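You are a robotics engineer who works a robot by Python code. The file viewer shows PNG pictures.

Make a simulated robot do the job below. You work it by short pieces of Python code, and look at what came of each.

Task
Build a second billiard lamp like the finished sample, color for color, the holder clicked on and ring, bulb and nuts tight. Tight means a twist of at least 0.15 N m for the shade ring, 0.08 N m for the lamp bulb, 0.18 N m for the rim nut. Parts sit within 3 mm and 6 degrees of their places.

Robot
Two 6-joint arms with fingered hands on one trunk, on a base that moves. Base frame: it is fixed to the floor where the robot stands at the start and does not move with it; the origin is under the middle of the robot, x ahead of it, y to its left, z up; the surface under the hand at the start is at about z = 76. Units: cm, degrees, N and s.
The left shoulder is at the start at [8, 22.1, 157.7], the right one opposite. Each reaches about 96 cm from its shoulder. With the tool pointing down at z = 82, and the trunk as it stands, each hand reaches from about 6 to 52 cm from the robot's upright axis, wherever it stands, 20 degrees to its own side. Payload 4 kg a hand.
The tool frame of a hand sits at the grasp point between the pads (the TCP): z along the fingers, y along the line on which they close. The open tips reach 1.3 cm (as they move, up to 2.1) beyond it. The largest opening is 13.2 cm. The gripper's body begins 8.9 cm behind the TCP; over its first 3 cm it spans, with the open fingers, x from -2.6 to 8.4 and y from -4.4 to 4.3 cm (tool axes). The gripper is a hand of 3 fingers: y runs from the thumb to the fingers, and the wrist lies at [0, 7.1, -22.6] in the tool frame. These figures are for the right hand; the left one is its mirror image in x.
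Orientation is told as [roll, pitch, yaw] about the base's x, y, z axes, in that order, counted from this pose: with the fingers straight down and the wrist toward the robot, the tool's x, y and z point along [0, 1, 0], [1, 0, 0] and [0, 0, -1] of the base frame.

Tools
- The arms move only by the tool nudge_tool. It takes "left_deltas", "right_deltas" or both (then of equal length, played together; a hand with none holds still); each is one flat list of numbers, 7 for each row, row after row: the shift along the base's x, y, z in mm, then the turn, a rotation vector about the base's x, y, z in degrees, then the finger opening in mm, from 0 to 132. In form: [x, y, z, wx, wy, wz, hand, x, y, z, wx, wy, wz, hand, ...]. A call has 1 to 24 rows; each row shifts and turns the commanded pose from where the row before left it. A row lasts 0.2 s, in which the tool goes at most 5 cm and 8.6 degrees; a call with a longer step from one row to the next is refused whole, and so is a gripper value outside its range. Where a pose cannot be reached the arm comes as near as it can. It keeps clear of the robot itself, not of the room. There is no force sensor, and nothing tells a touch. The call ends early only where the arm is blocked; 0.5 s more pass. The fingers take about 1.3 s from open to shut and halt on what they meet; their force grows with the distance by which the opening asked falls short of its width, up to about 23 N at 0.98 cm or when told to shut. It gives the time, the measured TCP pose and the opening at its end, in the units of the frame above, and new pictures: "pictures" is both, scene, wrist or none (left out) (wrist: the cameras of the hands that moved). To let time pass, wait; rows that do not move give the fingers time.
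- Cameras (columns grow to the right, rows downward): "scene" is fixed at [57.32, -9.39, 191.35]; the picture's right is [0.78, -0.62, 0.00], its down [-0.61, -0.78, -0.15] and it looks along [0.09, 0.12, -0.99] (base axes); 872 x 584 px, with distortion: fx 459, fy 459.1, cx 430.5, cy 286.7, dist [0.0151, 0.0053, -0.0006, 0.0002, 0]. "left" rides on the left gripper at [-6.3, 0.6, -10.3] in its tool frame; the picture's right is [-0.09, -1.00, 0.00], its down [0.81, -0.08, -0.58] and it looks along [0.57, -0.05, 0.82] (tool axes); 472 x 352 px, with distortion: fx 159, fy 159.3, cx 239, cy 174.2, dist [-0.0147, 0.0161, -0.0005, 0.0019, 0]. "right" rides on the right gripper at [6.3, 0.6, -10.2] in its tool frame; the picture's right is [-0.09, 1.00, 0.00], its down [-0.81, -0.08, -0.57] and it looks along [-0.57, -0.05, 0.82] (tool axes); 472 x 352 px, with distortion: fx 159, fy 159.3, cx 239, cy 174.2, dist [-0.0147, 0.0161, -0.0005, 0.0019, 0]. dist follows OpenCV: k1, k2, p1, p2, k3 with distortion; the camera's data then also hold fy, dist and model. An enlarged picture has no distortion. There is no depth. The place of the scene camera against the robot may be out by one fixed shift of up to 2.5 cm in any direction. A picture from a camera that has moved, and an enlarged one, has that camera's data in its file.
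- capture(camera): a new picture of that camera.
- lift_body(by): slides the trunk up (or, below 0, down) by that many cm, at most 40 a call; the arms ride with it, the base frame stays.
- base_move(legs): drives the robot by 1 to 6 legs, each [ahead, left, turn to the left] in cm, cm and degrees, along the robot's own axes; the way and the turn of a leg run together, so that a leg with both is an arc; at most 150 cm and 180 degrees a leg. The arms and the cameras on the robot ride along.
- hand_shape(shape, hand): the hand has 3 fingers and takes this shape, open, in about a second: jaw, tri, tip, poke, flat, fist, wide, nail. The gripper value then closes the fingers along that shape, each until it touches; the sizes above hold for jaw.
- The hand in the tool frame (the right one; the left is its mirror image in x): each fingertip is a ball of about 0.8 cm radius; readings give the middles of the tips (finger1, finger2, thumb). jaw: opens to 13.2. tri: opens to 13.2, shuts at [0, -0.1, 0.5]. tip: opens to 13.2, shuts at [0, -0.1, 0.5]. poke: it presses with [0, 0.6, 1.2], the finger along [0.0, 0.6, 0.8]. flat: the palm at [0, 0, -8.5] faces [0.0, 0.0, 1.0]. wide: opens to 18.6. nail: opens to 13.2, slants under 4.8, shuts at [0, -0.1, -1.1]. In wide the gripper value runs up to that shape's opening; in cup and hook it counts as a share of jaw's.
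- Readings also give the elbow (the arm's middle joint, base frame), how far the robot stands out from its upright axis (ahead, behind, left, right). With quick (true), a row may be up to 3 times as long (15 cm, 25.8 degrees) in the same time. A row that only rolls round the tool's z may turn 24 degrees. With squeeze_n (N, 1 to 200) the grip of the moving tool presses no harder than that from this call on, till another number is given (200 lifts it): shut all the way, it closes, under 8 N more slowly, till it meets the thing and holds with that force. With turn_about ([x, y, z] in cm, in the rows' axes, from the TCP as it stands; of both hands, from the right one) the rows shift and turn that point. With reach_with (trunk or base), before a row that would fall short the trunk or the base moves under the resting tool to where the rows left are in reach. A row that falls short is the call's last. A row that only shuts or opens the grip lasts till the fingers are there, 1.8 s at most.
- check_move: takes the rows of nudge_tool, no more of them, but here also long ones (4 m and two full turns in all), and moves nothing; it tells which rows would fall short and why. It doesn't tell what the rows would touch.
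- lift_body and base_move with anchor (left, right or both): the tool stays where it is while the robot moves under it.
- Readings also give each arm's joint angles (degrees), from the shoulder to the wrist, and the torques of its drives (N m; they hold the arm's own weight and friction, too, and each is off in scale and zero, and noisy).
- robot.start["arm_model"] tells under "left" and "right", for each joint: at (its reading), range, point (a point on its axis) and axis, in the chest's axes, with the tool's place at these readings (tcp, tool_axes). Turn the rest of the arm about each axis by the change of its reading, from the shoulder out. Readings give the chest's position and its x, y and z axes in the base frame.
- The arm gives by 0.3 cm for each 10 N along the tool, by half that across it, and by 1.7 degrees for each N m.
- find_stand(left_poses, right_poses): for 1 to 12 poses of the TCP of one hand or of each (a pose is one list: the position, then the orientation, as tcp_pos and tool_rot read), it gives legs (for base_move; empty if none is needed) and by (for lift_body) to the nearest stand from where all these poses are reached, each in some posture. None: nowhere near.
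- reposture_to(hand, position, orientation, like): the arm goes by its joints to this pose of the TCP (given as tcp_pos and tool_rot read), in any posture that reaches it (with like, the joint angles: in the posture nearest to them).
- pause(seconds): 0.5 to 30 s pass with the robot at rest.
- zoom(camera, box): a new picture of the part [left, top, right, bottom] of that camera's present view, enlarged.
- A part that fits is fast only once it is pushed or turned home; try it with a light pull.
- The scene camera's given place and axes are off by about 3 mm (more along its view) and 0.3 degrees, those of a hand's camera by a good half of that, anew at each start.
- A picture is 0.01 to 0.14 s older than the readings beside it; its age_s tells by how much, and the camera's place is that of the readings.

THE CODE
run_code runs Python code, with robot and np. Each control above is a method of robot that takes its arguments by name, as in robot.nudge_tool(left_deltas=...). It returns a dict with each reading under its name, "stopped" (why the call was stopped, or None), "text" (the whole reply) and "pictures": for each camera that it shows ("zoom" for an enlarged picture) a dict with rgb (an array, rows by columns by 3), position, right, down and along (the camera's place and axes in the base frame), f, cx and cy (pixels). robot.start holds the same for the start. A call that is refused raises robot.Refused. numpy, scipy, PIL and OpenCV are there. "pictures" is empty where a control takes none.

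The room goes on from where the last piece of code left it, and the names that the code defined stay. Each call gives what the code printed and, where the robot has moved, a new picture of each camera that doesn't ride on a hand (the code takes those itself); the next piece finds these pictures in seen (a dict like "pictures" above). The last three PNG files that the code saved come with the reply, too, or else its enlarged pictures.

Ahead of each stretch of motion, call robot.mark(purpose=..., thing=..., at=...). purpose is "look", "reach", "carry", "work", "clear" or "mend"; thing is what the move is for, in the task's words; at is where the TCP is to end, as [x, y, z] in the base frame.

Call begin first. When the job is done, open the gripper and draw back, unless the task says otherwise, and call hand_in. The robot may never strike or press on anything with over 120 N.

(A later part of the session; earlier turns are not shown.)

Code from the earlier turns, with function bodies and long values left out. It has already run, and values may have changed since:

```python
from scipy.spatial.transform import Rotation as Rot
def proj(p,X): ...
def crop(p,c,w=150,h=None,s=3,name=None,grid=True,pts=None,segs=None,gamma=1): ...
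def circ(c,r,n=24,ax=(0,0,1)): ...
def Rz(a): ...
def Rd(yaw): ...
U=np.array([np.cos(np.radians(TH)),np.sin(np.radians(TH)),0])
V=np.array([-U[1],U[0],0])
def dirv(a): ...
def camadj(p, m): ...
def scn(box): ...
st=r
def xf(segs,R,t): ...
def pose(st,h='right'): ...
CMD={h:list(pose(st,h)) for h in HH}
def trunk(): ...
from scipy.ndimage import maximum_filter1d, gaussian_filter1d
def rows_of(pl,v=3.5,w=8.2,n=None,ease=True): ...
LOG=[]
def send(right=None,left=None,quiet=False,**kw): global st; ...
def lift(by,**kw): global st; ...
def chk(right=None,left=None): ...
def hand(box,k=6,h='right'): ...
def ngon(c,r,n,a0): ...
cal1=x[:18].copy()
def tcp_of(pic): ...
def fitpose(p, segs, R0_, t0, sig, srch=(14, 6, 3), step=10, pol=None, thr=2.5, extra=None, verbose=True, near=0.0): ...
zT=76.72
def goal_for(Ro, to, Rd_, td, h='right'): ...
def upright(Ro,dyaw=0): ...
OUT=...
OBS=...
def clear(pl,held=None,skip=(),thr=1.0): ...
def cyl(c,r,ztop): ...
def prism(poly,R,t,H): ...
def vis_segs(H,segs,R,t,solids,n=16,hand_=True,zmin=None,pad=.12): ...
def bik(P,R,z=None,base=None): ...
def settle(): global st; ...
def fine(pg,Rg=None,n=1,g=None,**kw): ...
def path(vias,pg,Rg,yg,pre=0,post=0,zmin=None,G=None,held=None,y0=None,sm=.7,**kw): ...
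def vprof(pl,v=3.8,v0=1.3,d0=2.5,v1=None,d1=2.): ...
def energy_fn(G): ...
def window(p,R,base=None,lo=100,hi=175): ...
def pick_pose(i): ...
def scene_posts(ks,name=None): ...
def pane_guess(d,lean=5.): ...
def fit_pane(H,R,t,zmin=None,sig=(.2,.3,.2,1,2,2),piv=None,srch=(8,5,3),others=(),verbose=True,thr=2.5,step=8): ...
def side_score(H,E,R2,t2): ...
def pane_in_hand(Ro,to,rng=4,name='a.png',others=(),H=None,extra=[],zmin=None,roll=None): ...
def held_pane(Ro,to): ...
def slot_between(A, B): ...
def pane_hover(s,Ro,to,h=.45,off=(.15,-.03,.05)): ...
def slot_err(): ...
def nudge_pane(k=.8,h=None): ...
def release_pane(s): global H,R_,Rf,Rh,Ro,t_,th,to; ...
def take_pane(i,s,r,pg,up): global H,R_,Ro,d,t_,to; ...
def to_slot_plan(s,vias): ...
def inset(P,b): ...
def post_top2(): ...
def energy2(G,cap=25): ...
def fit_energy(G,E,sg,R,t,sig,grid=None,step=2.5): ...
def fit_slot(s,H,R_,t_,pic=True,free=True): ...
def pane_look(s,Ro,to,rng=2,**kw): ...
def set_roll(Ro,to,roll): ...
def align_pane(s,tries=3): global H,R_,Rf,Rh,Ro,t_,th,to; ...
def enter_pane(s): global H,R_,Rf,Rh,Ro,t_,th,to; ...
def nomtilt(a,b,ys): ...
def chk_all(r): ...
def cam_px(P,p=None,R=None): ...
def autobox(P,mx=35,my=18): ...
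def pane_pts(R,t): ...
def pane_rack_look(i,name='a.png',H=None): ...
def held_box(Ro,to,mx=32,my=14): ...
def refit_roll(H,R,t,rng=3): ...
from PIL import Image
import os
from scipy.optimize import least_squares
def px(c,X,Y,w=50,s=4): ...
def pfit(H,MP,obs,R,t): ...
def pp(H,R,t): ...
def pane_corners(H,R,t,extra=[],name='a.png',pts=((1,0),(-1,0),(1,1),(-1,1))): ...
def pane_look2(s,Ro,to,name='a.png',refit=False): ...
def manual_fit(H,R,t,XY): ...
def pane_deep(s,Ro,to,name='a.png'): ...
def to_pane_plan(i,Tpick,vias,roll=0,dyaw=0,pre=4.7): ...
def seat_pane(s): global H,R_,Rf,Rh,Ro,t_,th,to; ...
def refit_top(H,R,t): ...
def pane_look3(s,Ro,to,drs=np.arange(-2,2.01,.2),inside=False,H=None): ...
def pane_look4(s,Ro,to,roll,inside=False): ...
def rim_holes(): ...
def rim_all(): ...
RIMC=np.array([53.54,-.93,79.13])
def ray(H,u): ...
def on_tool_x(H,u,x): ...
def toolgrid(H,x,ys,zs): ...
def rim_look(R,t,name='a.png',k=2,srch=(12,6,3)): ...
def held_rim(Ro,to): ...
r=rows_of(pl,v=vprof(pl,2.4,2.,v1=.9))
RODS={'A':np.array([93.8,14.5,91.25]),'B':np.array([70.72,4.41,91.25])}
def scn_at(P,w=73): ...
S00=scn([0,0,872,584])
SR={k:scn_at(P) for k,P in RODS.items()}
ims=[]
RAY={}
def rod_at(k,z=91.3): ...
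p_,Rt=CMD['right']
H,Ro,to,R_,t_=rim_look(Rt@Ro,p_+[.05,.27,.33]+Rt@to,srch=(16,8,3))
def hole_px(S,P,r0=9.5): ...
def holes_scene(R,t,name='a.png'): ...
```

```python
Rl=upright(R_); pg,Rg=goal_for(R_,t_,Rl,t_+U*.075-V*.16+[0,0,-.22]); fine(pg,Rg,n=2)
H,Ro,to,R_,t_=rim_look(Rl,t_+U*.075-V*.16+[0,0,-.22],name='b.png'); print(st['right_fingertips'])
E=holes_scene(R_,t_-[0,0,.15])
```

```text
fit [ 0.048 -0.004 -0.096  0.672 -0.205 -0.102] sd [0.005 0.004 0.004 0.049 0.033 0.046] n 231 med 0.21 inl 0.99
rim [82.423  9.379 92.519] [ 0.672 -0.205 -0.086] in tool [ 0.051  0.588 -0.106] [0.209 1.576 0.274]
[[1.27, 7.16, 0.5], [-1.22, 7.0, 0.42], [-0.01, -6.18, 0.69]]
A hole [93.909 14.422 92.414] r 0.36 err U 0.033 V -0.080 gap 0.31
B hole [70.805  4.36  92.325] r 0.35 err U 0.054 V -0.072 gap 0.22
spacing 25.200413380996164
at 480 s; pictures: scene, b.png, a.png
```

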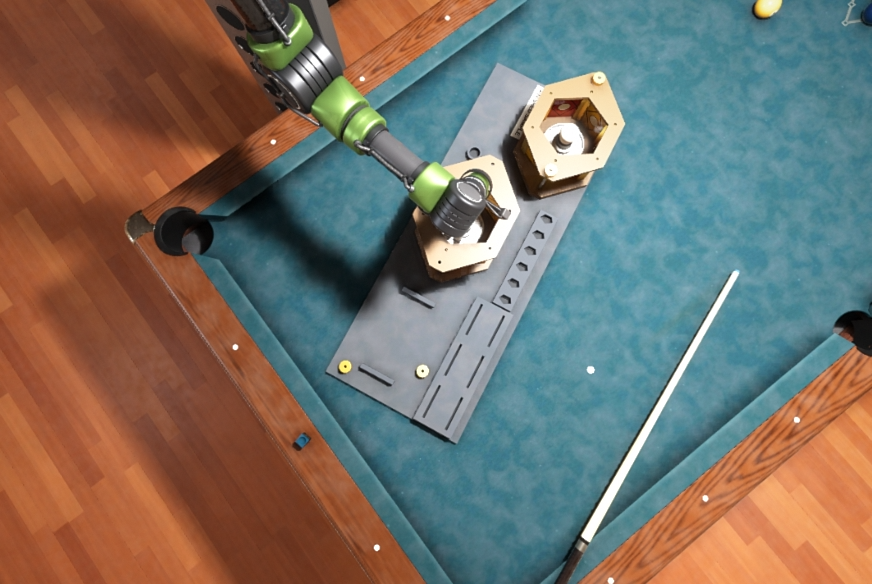

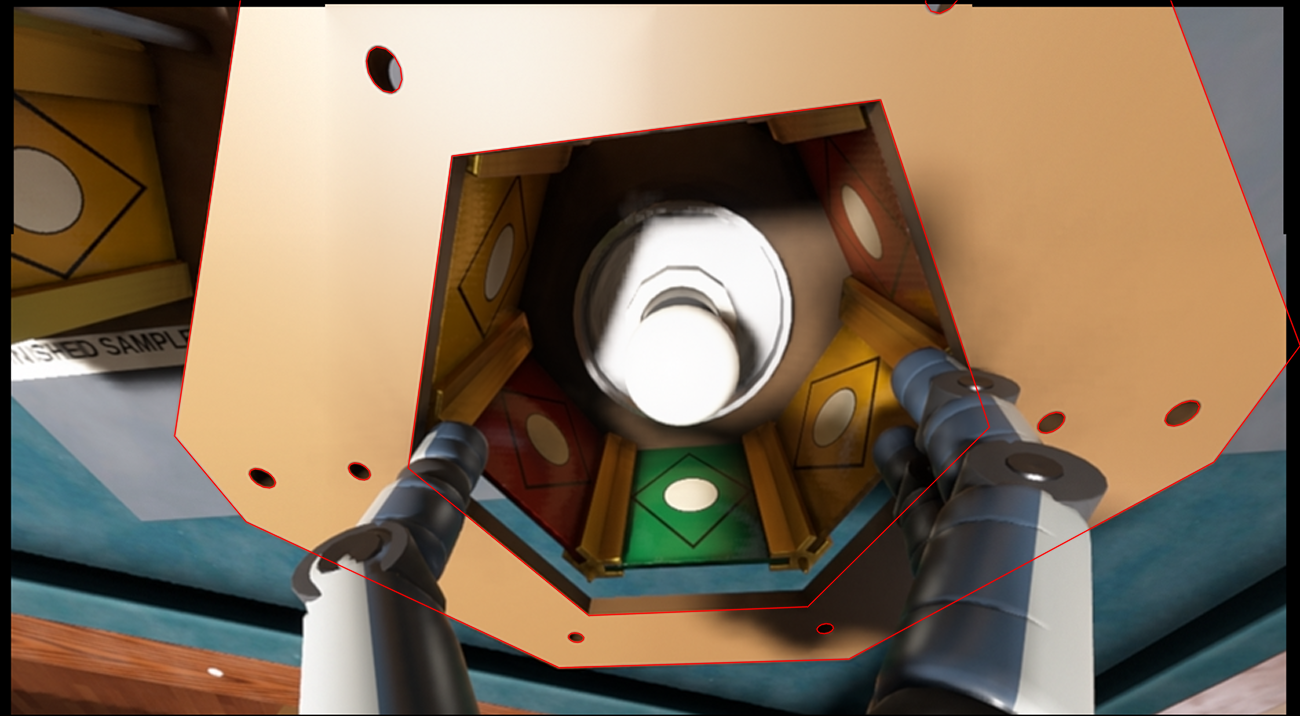

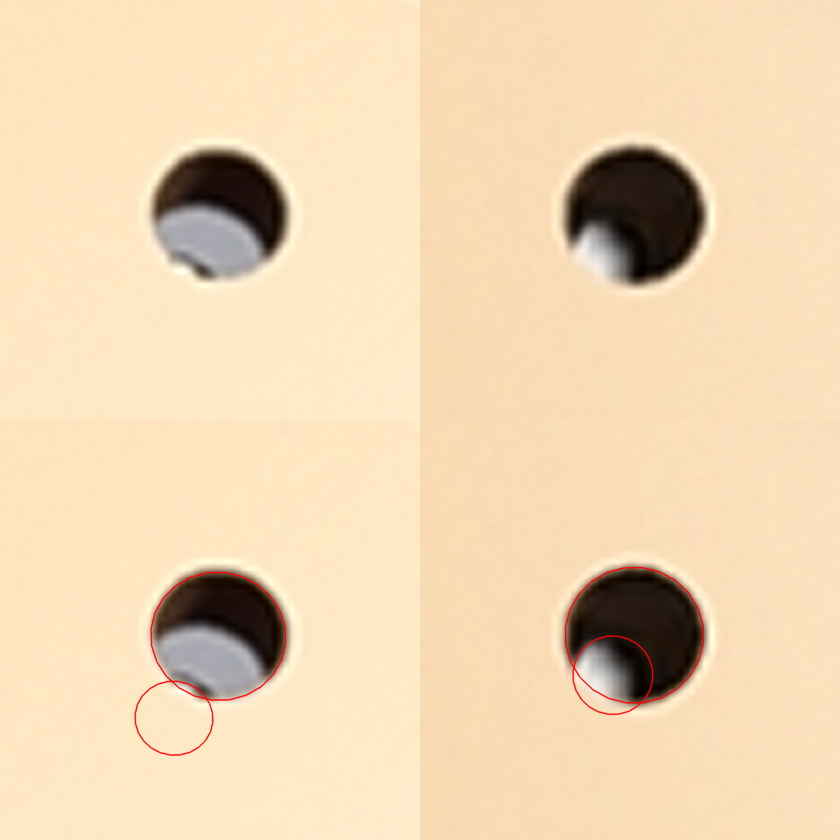

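```python
dd=-U*.035+V*.06; fine(CMD['right'][0]+dd,n=1)
H,Ro,to,R_,t_=rim_look(R_,t_+dd,name='b.png'); os.remove('b.png')
E=holes_scene(R_,t_-[0,0,.15])
```

```text
fit [-0.139  0.057 -0.102  0.544 -0.013 -0.026] sd [0.005 0.004 0.004 0.049 0.034 0.046] n 236 med 0.21 inl 0.99
rim [82.217  9.418 92.418] [ 1.216 -0.218 -0.111] in tool [ 0.058  0.591 -0.086] [0.681 1.464 0.269]
A hole [93.873 14.452 92.315] r 0.36 err U 0.012 V -0.030 gap 0.22
B hole [70.726  4.369 92.22 ] r 0.35 err U -0.015 V -0.024 gap 0.12
spacing 25.248074785841258
at 482 s; pictures: scene, a.png
```

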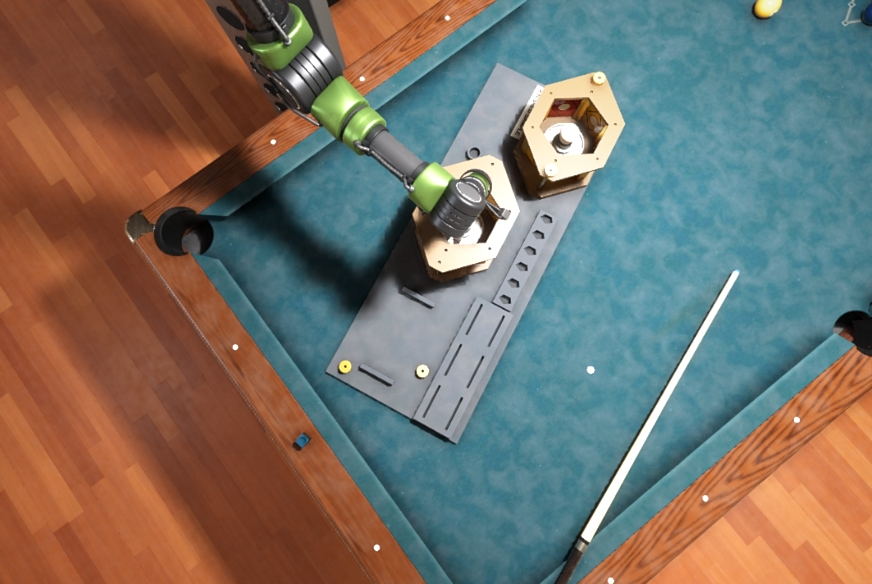

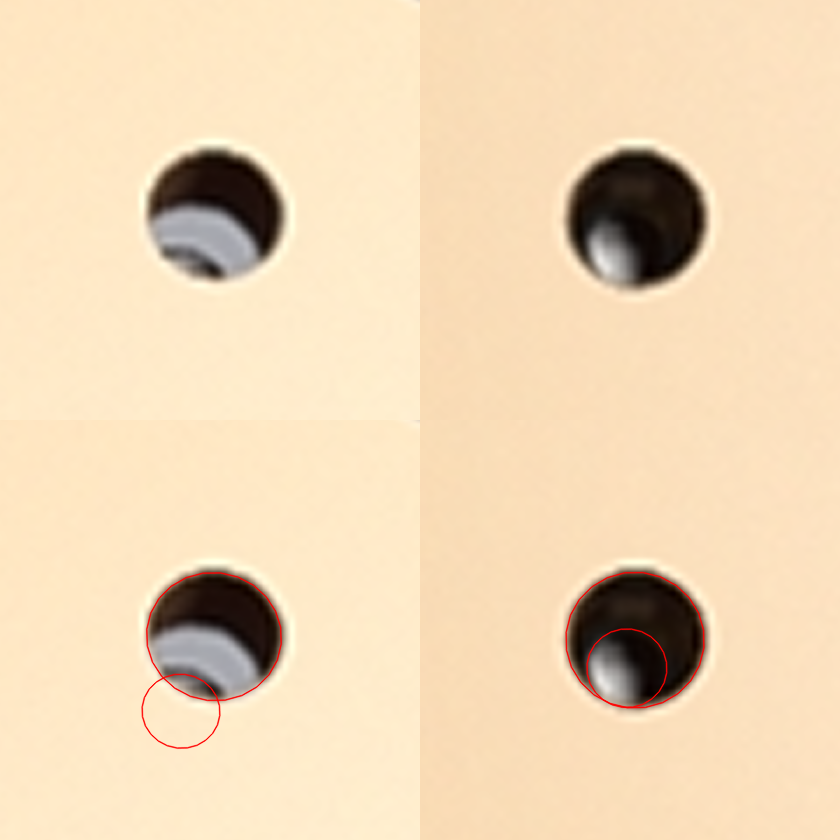

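```python
lift(-1.05)
H,Ro,to,R_,t_=rim_look(R_,t_+[0,0,-1.05],name='b.png',srch=(16,8,3))
ims=[]
for k in 'AB':
    S=scn_at(RODS[k]); ims.append(crop(S,proj(S,rod_at(k)[None])[0],30,30,s=7,grid=False))
Image.fromarray(np.hstack(ims)).save('a.png')
```

```text
t 482.8 right [82.9   9.66 91.31] [-0.5, 1.8, -156.9] w 12.42 | dev [0.175 0.292 0.295] [ 0.332  0.219 -0.135] | trunk 153.67 q [ 14.   11.5  78.5  41.1 -98.5  80.9] tq [-1.25 13.79  8.13  1.06 -0.11  0.06]
 fit [ 0.099 -0.089  0.09  -1.465 -0.046  0.084] sd [0.005 0.005 0.004 0.05  0.033 0.048] n 229 med 0.23 inl 1.00
rim [82.343  9.374 91.456] [-0.249 -0.264 -0.031] in tool [ 0.032  0.592 -0.102] [-0.803  1.601  0.276]
at 483 s; pictures: scene, b.png, a.png
```

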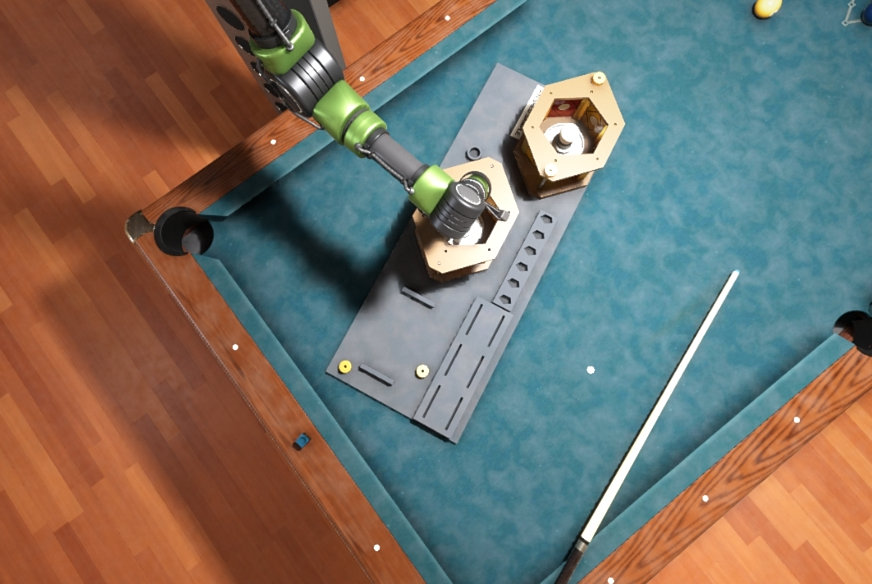

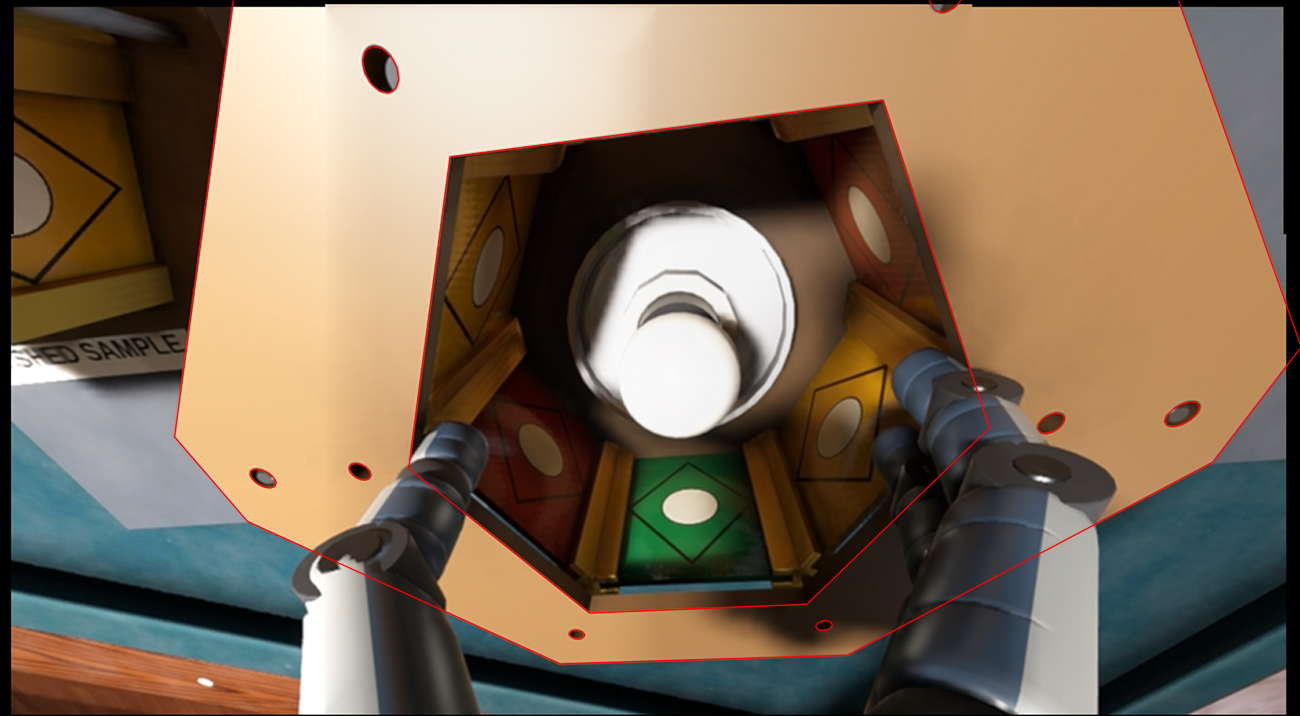

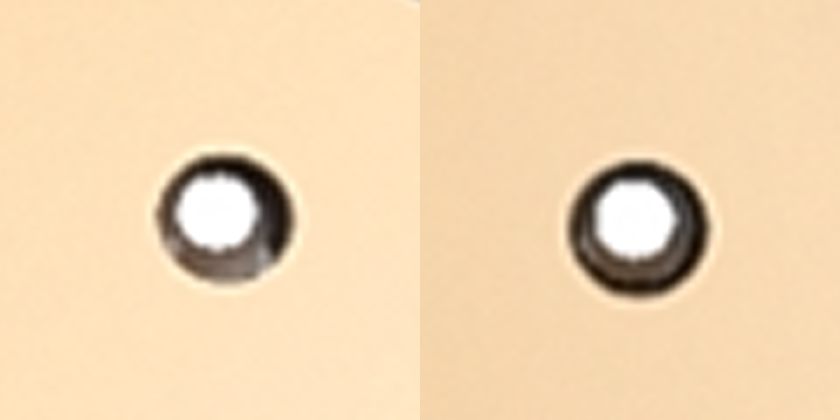

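```python
lift(-1.52)
H,Ro,to,R_,t_=rim_look(R_,t_+[0,0,-1.52],name='b.png',srch=(16,8,3))
def rim_scene(z=89.73,name='a.png'):
    ims=[]; S=scn([405,140,535,290]); t=np.r_[82.286,9.453,z]; R=Rz(23.55)
    for c in rim_holes():
        P=t+R@c; S=scn_at(P); ims.append(crop(S,proj(S,P[None])[0],25,25,s=5,grid=False))
    Image.fromarray(np.vstack([np.hstack(ims[:4]),np.hstack(ims[4:])])).save(name)
rim_scene()
```

```text
t 483.8 right [82.88  9.67 89.76] [-0.5, 1.8, -156.8] w 12.31 | dev [0.155 0.302 0.265] [ 0.332  0.219 -0.035] | trunk 152.23 q [ 13.9  11.5  78.1  41.1 -98.2  80.6] tq [-1.44 13.39  8.09  1.08 -0.11  0.05]
 fit [-0.038 -0.033 -0.033  0.98   0.242 -0.084] sd [0.005 0.005 0.004 0.048 0.037 0.049] n 234 med 0.22 inl 0.96
rim [82.322  9.329 89.903] [ 0.73  -0.022 -0.113] in tool [ 0.049  0.601 -0.12 ] [0.262 1.761 0.263]
at 484 s; pictures: scene, b.png, a.png
```

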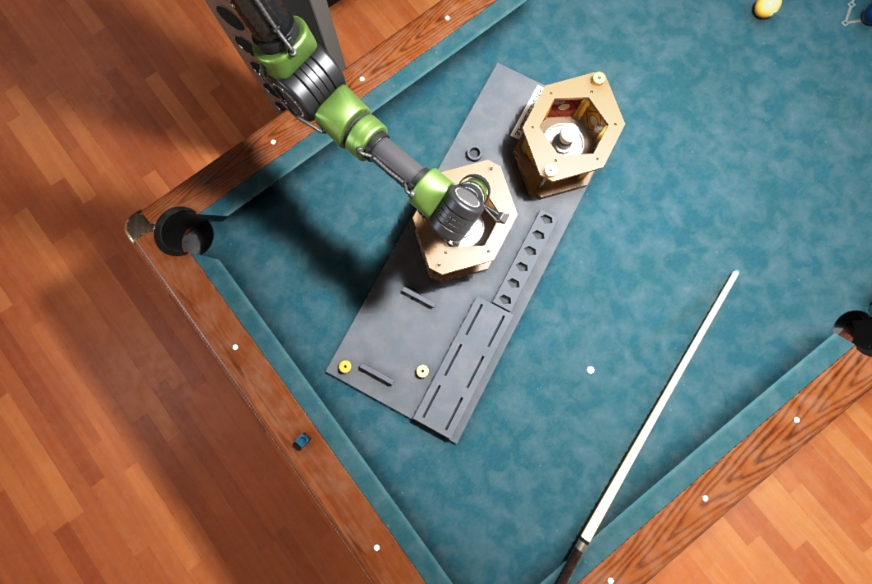

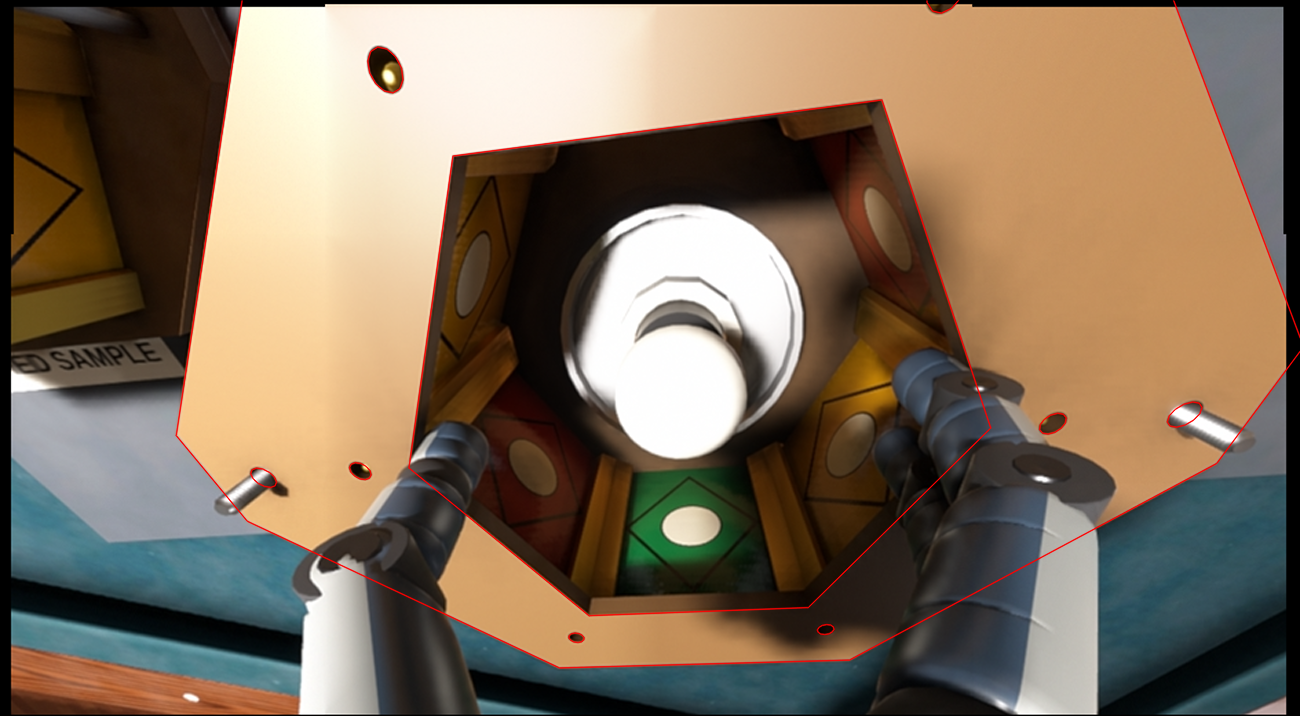

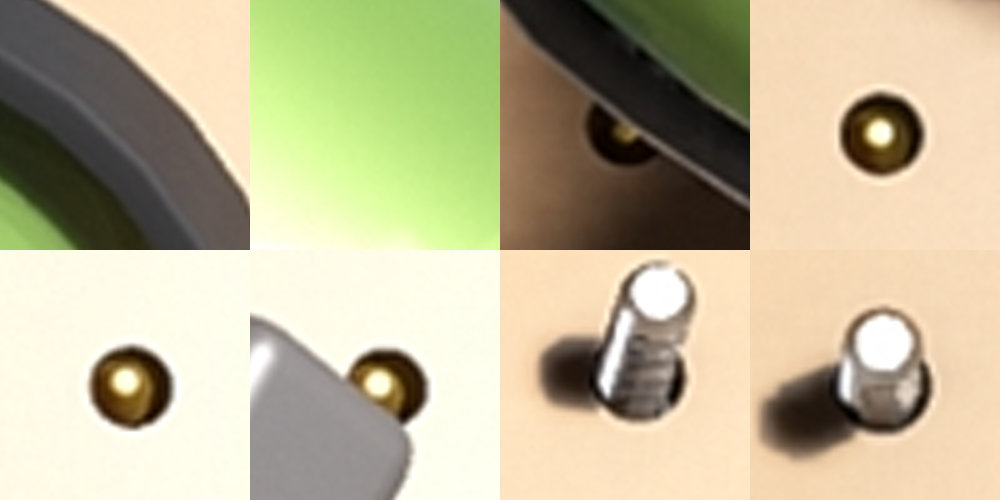

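```python
robot.mark(purpose='clear',thing='rim',at=[82.8,9.4,94.])
send([[0,0,0,0,0,0,112],[0,0,0,0,0,0,95],[0,0,0,0,0,0,80]],squeeze_n=10)
H,Ro,to,R_,t_=rim_look(R_,t_,name='b.png')
S=scn([330,335,440,410]); Image.fromarray(S['rgb']).save('a.png'); SN=S
```

```text
t 486.1 right [82.77  9.62 89.86] [-0.6, 1.7, -156.9] w 7.92 | dev [0.045 0.252 0.365] [ 0.385  0.35  -0.132] | trunk 152.23 q [ 14.1  11.5  78.2  41.  -98.4  80.6] tq [-0.99 12.74  7.65  0.91 -0.27  0.07]
 fit [ 0.21   0.047 -0.149 -0.813 -0.065  0.011] sd [0.005 0.005 0.004 0.05  0.037 0.049] n 227 med 0.22 inl 1.00
rim [82.496  9.457 89.755] [-0.082 -0.086 -0.103] in tool [0.056 0.407 0.102] [-0.606  1.65   0.269]
at 486 s; pictures: scene, b.png, a.png
```

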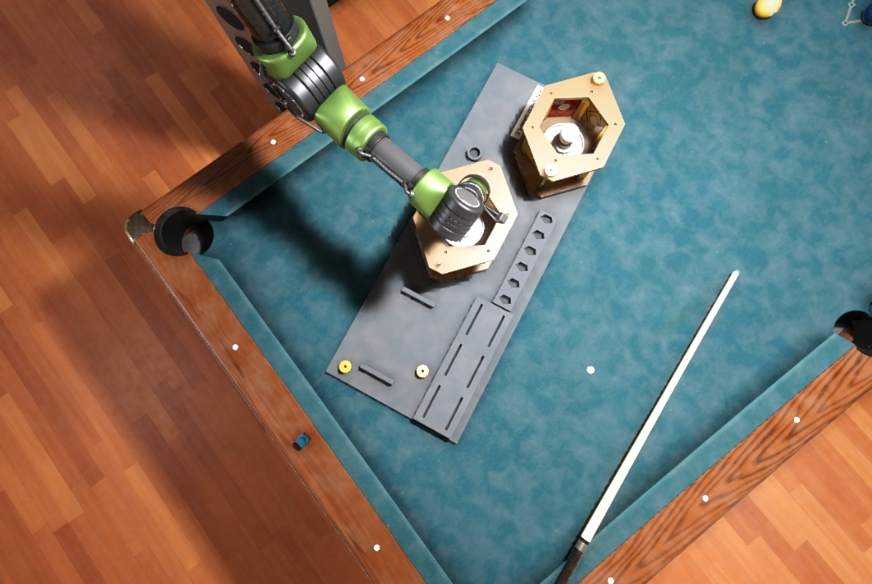

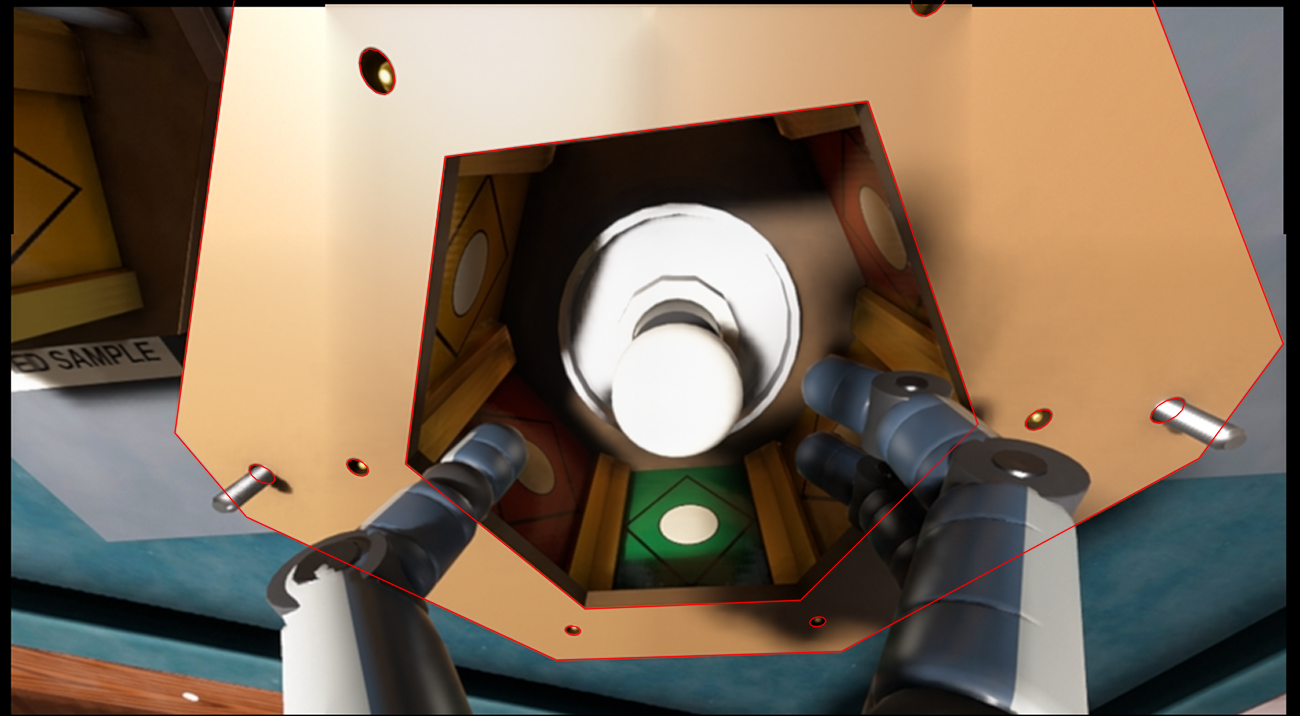

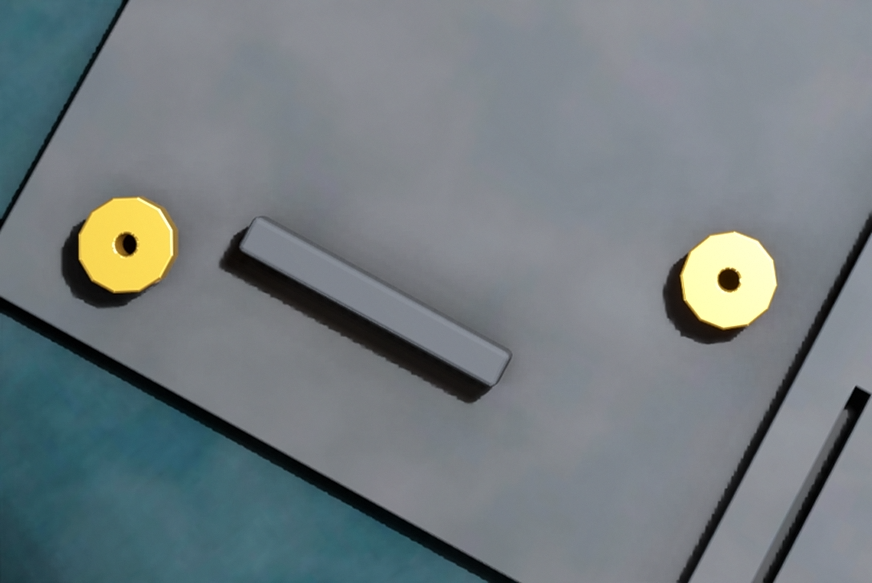

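```python
def nut_segs(r=1.55): return ngon([0,0,0],r,12,0)+circ([0,0,0],.35,12)
def fit_nut(S,c,name=None,sig=(.3,.3,1e-3,1e-4,1e-4,10)):
    best=None
    E=energy_fn(S)
    for a in np.arange(0,30,3.):
        R,t=fitpose(S,ngon([0,0,0],1.55,12,0),Rz(a),c,sig,srch=(8,4,2),step=2,verbose=False); yaw=Rot.from_matrix(R).as_rotvec(degrees=True)[2]%30
        best=(best or [])+[(*t[:2],yaw)]
    return np.array(best)
for c in([39.1,.55,78.],[53.1,-11.8,78.]): print(np.round(fit_nut(SN,np.array(c)),2))
for r_,c in LOG:
    p=pose(r_,'right')[0]
    if p[2]<80: print(r_.get('time'),np.round(p,2),r_['right_width'],r_['right_fingertips'])
```

```text
[[39.09  0.55  1.04]
 [39.09  0.55 15.22]
 [39.09  0.55 19.35]
 [39.09  0.54 29.23]
 [39.09  0.54 28.73]
 [39.09  0.54  2.47]
 [39.09  0.55 25.76]
 [39.09  0.55 29.5 ]
 [39.09  0.54  1.53]
 [39.09  0.54 18.54]]
[[ 53.02 -11.83  25.26]
 [ 53.03 -11.83   8.31]
 [ 53.03 -11.83  26.53]
 [ 53.03 -11.83   0.39]
 [ 53.03 -11.84  27.26]
 [ 53.02 -11.84   0.08]
 [ 53.03 -11.83   2.37]
 [ 53.03 -11.84   6.26]
 [ 53.03 -11.83   2.91]
 [ 53.03 -11.83   6.93]]
None [105.26  26.85  79.38] 5.18 [[1.2, 3.46, 0.49], [-1.21, 3.35, 0.52], [0.08, -3.49, 0.39]]
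None [105.26  26.85  79.39] 3.26 [[1.17, 2.34, 0.46], [-1.2, 2.33, 0.54], [0.01, -2.41, 0.31]]
None [53.59 -0.93 78.28] 10.77 [[1.24, 6.17, 0.5], [-1.17, 6.2, 0.62], [0.0, -6.27, 0.43]]
None [53.63 -0.79 78.2 ] 9.69 [[1.2, 5.67, 0.51], [-1.24, 5.79, 0.47], [-0.04, -5.52, 0.37]]
None [111.98  30.26  78.4 ] 6.43 [[1.22, 3.96, 0.48], [-1.18, 3.98, 0.49], [0.09, -4.11, 0.44]]
None [111.98  30.19  78.34] 4.78 [[1.29, 3.23, 0.49], [-1.16, 3.17, 0.5], [0.02, -3.16, 0.37]]
None [53.83 -0.74 79.05] 12.84 [[1.21, 6.76, 0.65], [-1.21, 6.63, 0.7], [-0.03, -6.65, 0.71]]
at 486 s; pictures: none, as the robot has not moved
```

```python
from scipy.ndimage import map_coordinates as mc
def nut_phase(S,c,z=78.):
    g=S['rgb'].astype(float).sum(2); A=np.radians(np.arange(0,360,2.)); rr=np.arange(1.2,1.9,.005); out=[]
    for a in A:
        u=proj(S,np.c_[c[0]+rr*np.cos(a),c[1]+rr*np.sin(a),np.full(len(rr),z)]); v=mc(g,[u[:,1],u[:,0]],order=1); d=-np.gradient(gaussian_filter1d(v,3)); out.append(rr[d.argmax()])
    out=np.array(out); B=np.c_[np.ones(len(A)),np.cos(A),np.sin(A),np.cos(2*A),np.sin(2*A),np.cos(12*A),np.sin(12*A)]
    s=least_squares(lambda x:B@x-out,np.zeros(7),loss='soft_l1',f_scale=.02).x
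    return s[0],c[:2]+s[1:3],np.degrees(np.arctan2(s[6],s[5]))/12%30,np.hypot(s[5],s[6])
NUT={1:np.array([39.09,.545,78.]),2:np.array([53.03,-11.83,78.])}
for k,c in NUT.items(): print(k,nut_phase(SN,c))
def okq(q,L): return (L<71.2)&(q[:,4]>-113.7)&(np.abs(q[:,5])<169)&(q[:,1]<120)&(q[:,2]<145)&(np.abs(q[:,0])<105)
ys=np.arange(130,-280,-2.); Rs=np.array([Rd(y) for y in ys])
def runs(ok):
    i=np.flatnonzero(np.diff(np.r_[0,ok,0])); return [(int(ys[a]),int(ys[b-1])) for a,b in zip(i[::2],i[1::2])]
for nm,p,zs in(('nut1',np.r_[NUT[1][:2],78.35],(130,135,138,141,144,147,150)),('nut2',np.r_[NUT[2][:2],78.35],(125,130,135,138,141,144)),('A93',np.r_[rod_at('A')[:2],93.3],(150,154,156,158)),('A91',np.r_[rod_at('A')[:2],91.3],(150,154,156,158)),('B93',np.r_[rod_at('B')[:2],93.3],(150,154,156,158)),('B91',np.r_[rod_at('B')[:2],91.3],(150,154,156,158))):
    for z in zs:
        q,L=bik(np.tile(p,(len(ys),1)),Rs,z); print(nm,z,runs(okq(q,L)),'L %.1f q6 %.0f'%(L.max(),q[:,4].min()))
```

```text
1 (np.float64(1.4504709326013554), array([39.097,  0.541]), np.float64(8.769246347438495), np.float64(0.01864714996335165))
2 (np.float64(1.4394872844896376), array([ 53.039, -11.831]), np.float64(15.169316645116849), np.float64(0.019154796996316087))
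nut1 130 [(130, 72), (50, -60), (-178, -278)] L 71.0 q6 -123
nut1 135 [(130, 70), (52, -70), (-170, -278)] L 73.2 q6 -110
nut1 138 [(130, 70), (52, -52), (-186, -278)] L 74.6 q6 -108
nut1 141 [(130, 68), (52, -34), (-204, -278)] L 76.1 q6 -106
nut1 144 [(130, 68), (54, -18), (-222, -278)] L 77.7 q6 -104
nut1 147 [(118, 68), (54, 2), (-242, -278)] L 79.4 q6 -102
nut1 150 [(90, 66), (56, 32), (-270, -278)] L 81.2 q6 -101
nut2 125 [(130, 88), (68, -32), (-174, -272)] L 75.4 q6 -119
nut2 130 [(130, 86), (68, -14), (-192, -274)] L 77.1 q6 -116
nut2 135 [(130, 86), (68, 6), (-212, -274)] L 79.1 q6 -112
nut2 138 [(130, 86), (70, 20), (-226, -274)] L 80.4 q6 -110
nut2 141 [(114, 84), (70, 40), (-246, -276)] L 81.9 q6 -109
nut2 144 [] L 83.4 q6 -107
A93 150 [(116, 18), (-126, -224), (-244, -278)] L 62.3 q6 -135
A93 154 [(118, 6), (-114, -226), (-242, -278)] L 64.6 q6 -128
A93 156 [(118, 0), (-108, -226), (-242, -278)] L 65.8 q6 -124
A93 158 [(118, -10), (-98, -226), (-242, -278)] L 67.0 q6 -120
A91 150 [(118, 12), (-120, -224), (-242, -278)] L 63.4 q6 -132
A91 154 [(118, 0), (-108, -226), (-242, -278)] L 65.8 q6 -124
A91 156 [(118, -10), (-98, -226), (-242, -278)] L 67.0 q6 -120
A91 158 [(118, -28), (-80, -226), (-242, -278)] L 68.3 q6 -116
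B93 150 [(130, 104), (84, -16), (-156, -256), (-276, -278)] L 63.6 q6 -134
B93 154 [(130, 104), (86, -28), (-144, -256), (-274, -278)] L 65.8 q6 -126
B93 156 [(130, 102), (86, -36), (-136, -258), (-274, -278)] L 67.0 q6 -122
B93 158 [(130, 102), (86, -48), (-124, -258), (-274, -278)] L 68.2 q6 -118
B91 150 [(130, 104), (86, -22), (-150, -256), (-274, -278)] L 64.7 q6 -130
B91 154 [(130, 102), (86, -36), (-136, -258), (-274, -278)] L 67.0 q6 -122
B91 156 [(130, 102), (86, -48), (-124, -258), (-274, -278)] L 68.2 q6 -118
B91 158 [(130, 102), (86, -258), (-274, -278)] L 69.5 q6 -113
at 486 s; pictures: none, as the robot has not moved
```

```python
def onz2(S,u,z): o,d=ray(S,u); return o+d*(z-o[2])/d[2]
bar=np.array([onz2(SN,u,78.33) for u in((239,249),(257,215),(514,351),(495,387))]); print(bar)
OBS['bar1']=prism(bar[:,:2],np.eye(3),np.array([0,0,zT]),1.61); OBS['bar2']=prism(2*RIMC[:2]-bar[:,:2],np.eye(3),np.array([0,0,zT]),1.61)
def ring_solid(R,t):
    fo=prism(OUT[:,:2],R,t-[0,0,.8],.8); fi=prism([7.98*dirv(60*k)[:2] for k in range(6)],R,t-[0,0,50],100)
    return lambda P:np.maximum(fo(P),-fi(P))
OBS['rim']=ring_solid(Rz(23.55),np.array([82.286,9.453,89.75]))
ZG=zT+1.65
for k,yaw in((1,23.8),(2,30.2)):
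    for g in(44,30):
        p=np.r_[NUT[k][:2],ZG]; clear(dict(P=p[None],R=[Rd(yaw)],G=[g]),thr=1.5)
```

```text
[[41.806 -1.764 78.33 ]
 [42.863 -1.284 78.33 ]
 [46.561 -9.446 78.33 ]
 [45.445 -9.941 78.33 ]]
clear {'tray': (0.0, 0.0, 12), 'bar1': (1.22, 0.0, 13)}
clear {'tray': (0.0, 0.0, 12), 'bar1': (1.19, 0.0, 14)}
clear {'tray': (0.0, 0.0, 12), 'prack': (1.02, 0.0, 13)}
clear {'tray': (0.0, 0.0, 12), 'prack': (0.94, 0.0, 13)}
at 486 s; pictures: none, as the robot has not moved
```

```python
OBS['nut1']=cyl(NUT[1],1.5,78.); OBS['nut2']=cyl(NUT[2],1.5,78.)
yn=23.8; NG=np.r_[NUT[1][:2]+.13*dirv(yn)[:2]*0,ZG]; Tp=146.; dz=trunk()-Tp
pg=NG+[-.05,-.3,-.33]+[0,0,dz]; print(pg,bik(pg[None],Rd(yn)[None]))
pl=path([[60,4,94,-70]],pg,Rd(yn),yn,pre=4.2,post=0,zmin=82,wt=.25,G=([0,.15,.7,1],[80,80,44,44]),y0=-156.9,margin=1.5)
r=rows_of(pl,v=vprof(pl,3.8,1.8,2.8,v1=2.)); print(len(r),dz); chk(r); print(np.round(r,1))
```

```text
[39.04   0.245 84.27 ] (array([[  48.741,   28.215,   44.082,  -36.082,  -46.494, -118.621]]), array([69.319]))
right out of reach 0 tilt 3 qmin [  14.   11.   33.  -41. -113. -119.] qmax [ 49.  43.  85.  42. -46.  85.] jump 1.0
clear {'rim': (1.49, 0.2, 38)}
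right out of reach 0 tilt 3 qmin [  14.   11.   33.  -41. -113. -119.] qmax [ 49.  43.  84.  42. -46.  84.] jump 0.8
clear {'rim': (0.57, 0.0, 5)}
26 6.22999999999999
every row is in reach
[[  0.    0.    9.7   0.    0.    0.   80. ]
 [ -0.1  -0.1  21.   -0.    0.    0.   80. ]
 [-17.6 -21.5   9.3  -0.2   0.1   5.   80. ]
 [-23.5 -28.8  -2.7  -0.3   0.1   6.7  80. ]
 [-23.5 -28.8  -2.8  -0.2   0.1   6.9  79.8]
 [-24.7 -26.9  -1.6  -0.1   0.1   7.7  76.6]
 [-23.7 -15.3   0.6  -0.4   0.1   8.   73.5]
 [-21.7  -5.7  -1.5  -1.    0.2   8.   70.7]
 [-19.3   1.5  -6.8  -1.3   0.5   7.9  68.1]
 [-18.2   4.5  -6.7  -0.5   0.5   8.   65.6]
 [-17.7   5.6  -4.6   0.3   0.4   8.   63.1]
 [-17.4   5.6  -3.4   0.7   0.3   8.   60.6]
 [-17.2   5.2  -3.2   0.6   0.2   8.   58.1]
 [-17.2   4.8  -3.1   0.4   0.1   8.   55.5]
 [-17.1   4.3  -3.2   0.3   0.1   8.   52.9]
 [-17.1   3.7  -3.4   0.2   0.    8.   50.3]
 [-17.1   3.   -3.7   0.1  -0.    8.   47.6]
 [-17.2   2.2  -4.1   0.   -0.    8.   44.9]
 [-17.3   1.3  -4.5   0.   -0.    8.   44. ]
 [-17.4   0.5  -5.    0.   -0.1   8.   44. ]
 [-17.5  -0.2  -5.5   0.   -0.1   8.   44. ]
 [-17.6  -0.8  -6.    0.   -0.1   8.   44. ]
 [-17.7  -1.3  -6.3   0.   -0.1   8.   44. ]
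 [-17.7  -1.6  -6.6   0.   -0.1   8.   44. ]
 [-14.2  -1.5  -5.4   0.   -0.1   6.4  44. ]
 [ -7.1  -0.7  -2.7   0.   -0.    3.2  44. ]]
at 486 s; pictures: scene
```

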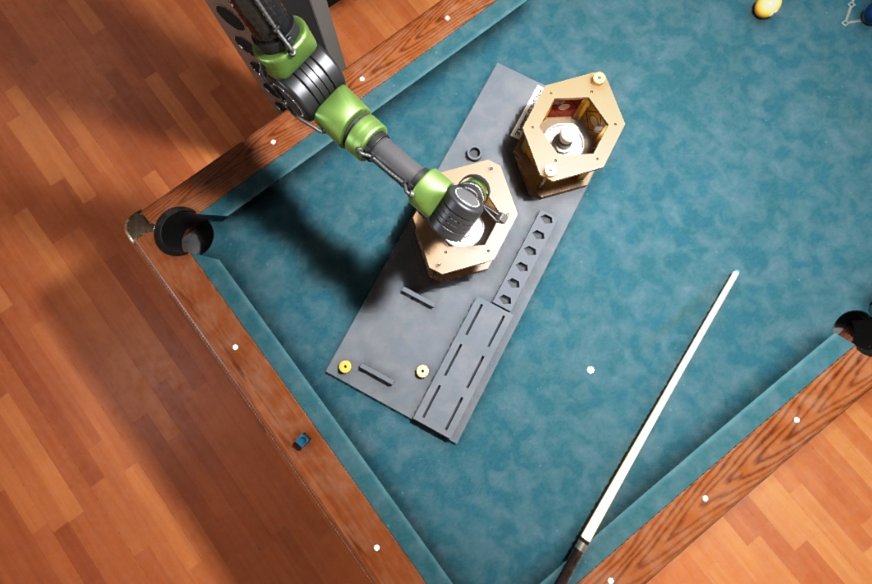

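```python
r=rows_of(pl,v=vprof(pl,4.6,2.6,2.6,v1=2.5),w=8.5); print(len(r),np.round(r[:4],1),np.linalg.norm(r[:,3:6],axis=1).max(),np.linalg.norm(r[:,:3],axis=1).max())
if len(r)>24:
    # take the rise as its own short stretch
    print('two parts')
chk(r)
```

```text
24 [[ -0.   -0.   14.2  -0.    0.    0.   80. ]
 [ -8.8 -10.8  26.8  -0.1   0.    2.5  80. ]
 [-28.7 -35.2  -3.2  -0.3   0.1   8.2  80. ]
 [-28.4 -34.9  -3.4  -0.2   0.1   8.4  79.8]] 8.423153046854264 45.58390118013924
every row is in reach
at 486 s; pictures: scene
```

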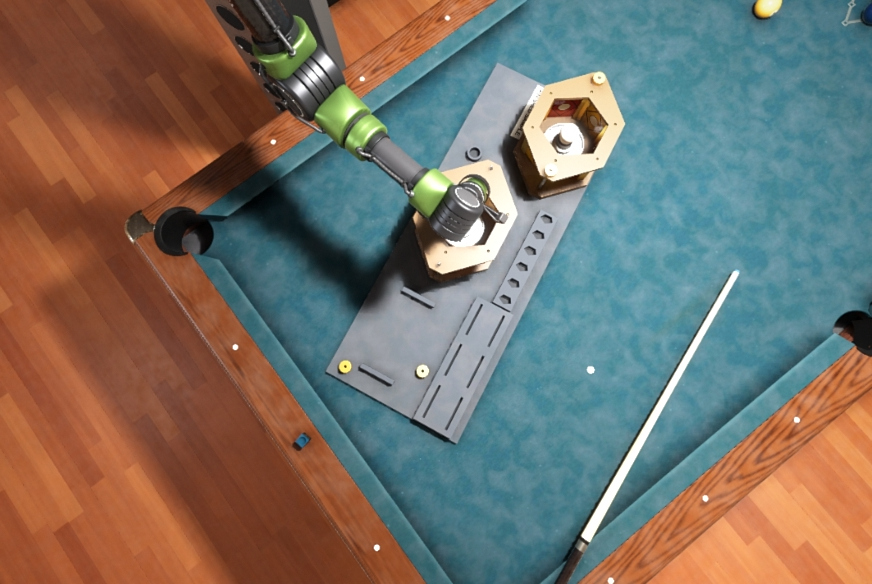

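```python
robot.mark(purpose='reach',thing='rim nut',at=[float(x) for x in NG])
send(r)
def nut_model(R=1.5): return ngon([0,0,0],R,12,0)
def nut_look(R,t,name='a.png',sig=(.3,.3,1e-3,1e-4,1e-4,3),box=None,srch=(20,10,5,3),hole=True,Rn=1.47):
    H=hand(box or autobox(np.array([t+[x,y,0] for x in(-2,2) for y in(-2,2)]+[CMD['right'][0]]),40,25),k=6)
    sg=vis_segs(H,nut_model(Rn)+(circ([0,0,0],.35,12) if hole else []),R,t,[],n=4,pad=.1)
    R,t=fitpose(H,sg,R,t,sig,srch=srch,step=3)
    p_,Rt=tcp_of(camadj(H,-cal1[12:18])); Ro,to=Rt.T@R,Rt.T@(t-p_)
    print('nut',t,'yaw %.1f'%np.degrees(np.arctan2(R[1,0],R[0,0])),'in tool',to,'axis in tool',Ro[:,2],'tcp',p_)
    hh,ww=H['rgb'].shape[:2]; a=crop(H,np.array([ww,hh])/2,ww//2,hh//2,s=min(1100/ww,1000/hh),name=name,grid=False,gamma=.8,segs=xf(sg,R,t)); return H,Ro,to,R,t
H,Ro,to,R_,t_=nut_look(Rz(8.8),NUT[1]+[0,0,.1]); print(st['right_fingertips'])
```

```text
t 492.1 right [39.05  0.57 84.7 ] [-0.2, 0.0, 23.6] w 4.41 | dev [0.01  0.325 0.43 ] [-0.184 -0.08  -0.197] | trunk 152.39 q [  49.2   27.2   46.4  -35.4  -47.2 -119.7] tq [-1.61 17.15  7.55 -0.01  0.05  0.14]
 fit [ 0.087 -0.022 -0.     0.    -0.     0.574] sd [0.004 0.005 0.001 0.    0.    0.941] n 134 med 0.81 inl 0.62
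nut [39.18   0.536 78.1  ] yaw 9.4 in tool [-0.045  0.012  6.595] axis in tool [-0.006  0.001 -1.   ] tcp [39.132  0.606 84.694]
[[1.29, 3.01, 0.43], [-1.17, 2.89, 0.46], [0.07, -3.08, 0.38]]
at 492 s; pictures: scene, a.png
```

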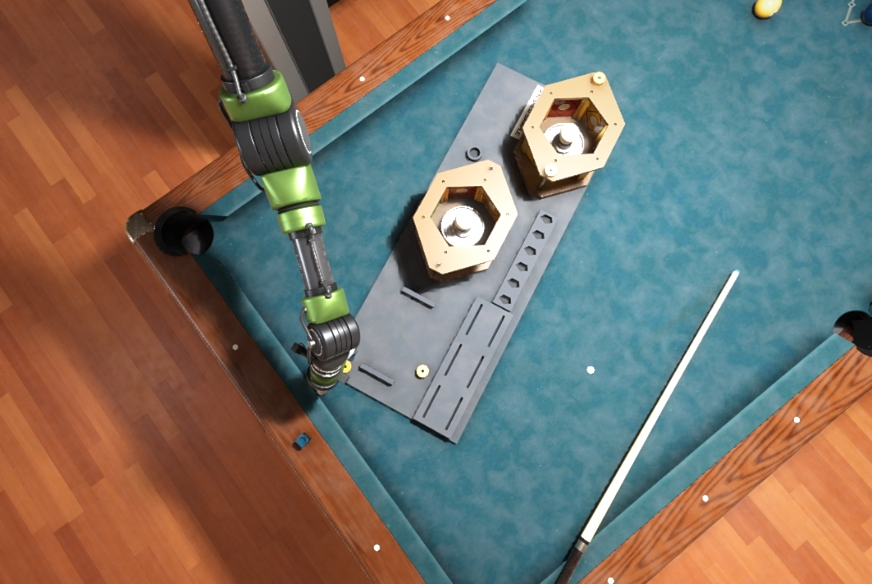

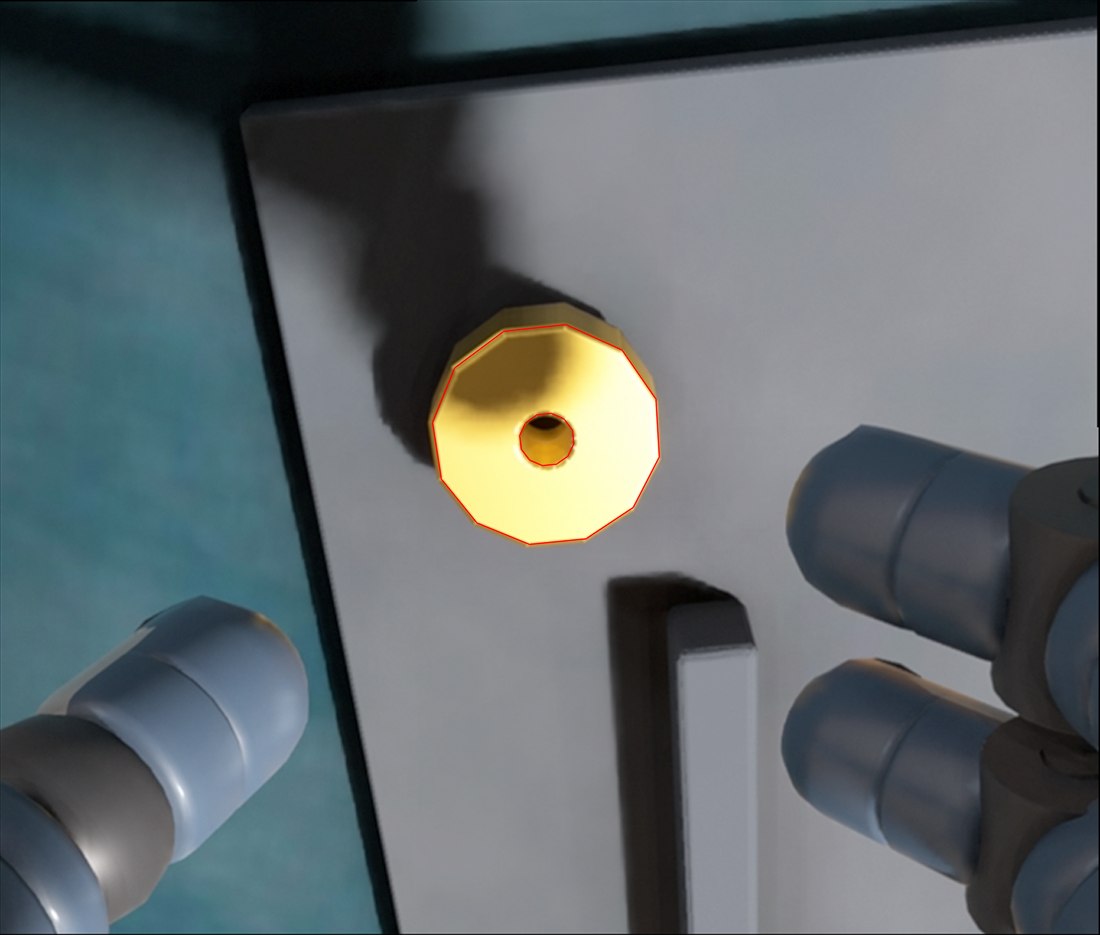

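```python
p_,Rt=tcp_of(camadj(H,-cal1[12:18])); sg=[]
for c in ([1.2,3.0,.45],[-1.2,2.95,.45],[0,-3.08,.4]):
    C=p_+Rt@np.array(c); sg+=circ(C,.8,32,ax=C-H['position'])
for h,in((1.0,),(1.2,)): sg+=xf(nut_model(1.5)[1:5],R_,t_-[0,0,h])
hh,ww=H['rgb'].shape[:2]; crop(H,np.array([ww,hh])/2,ww//2,hh//2,s=1.7,name='a.png',grid=False,gamma=.7,segs=sg)
```

```text
at 492 s; pictures: a.png
```

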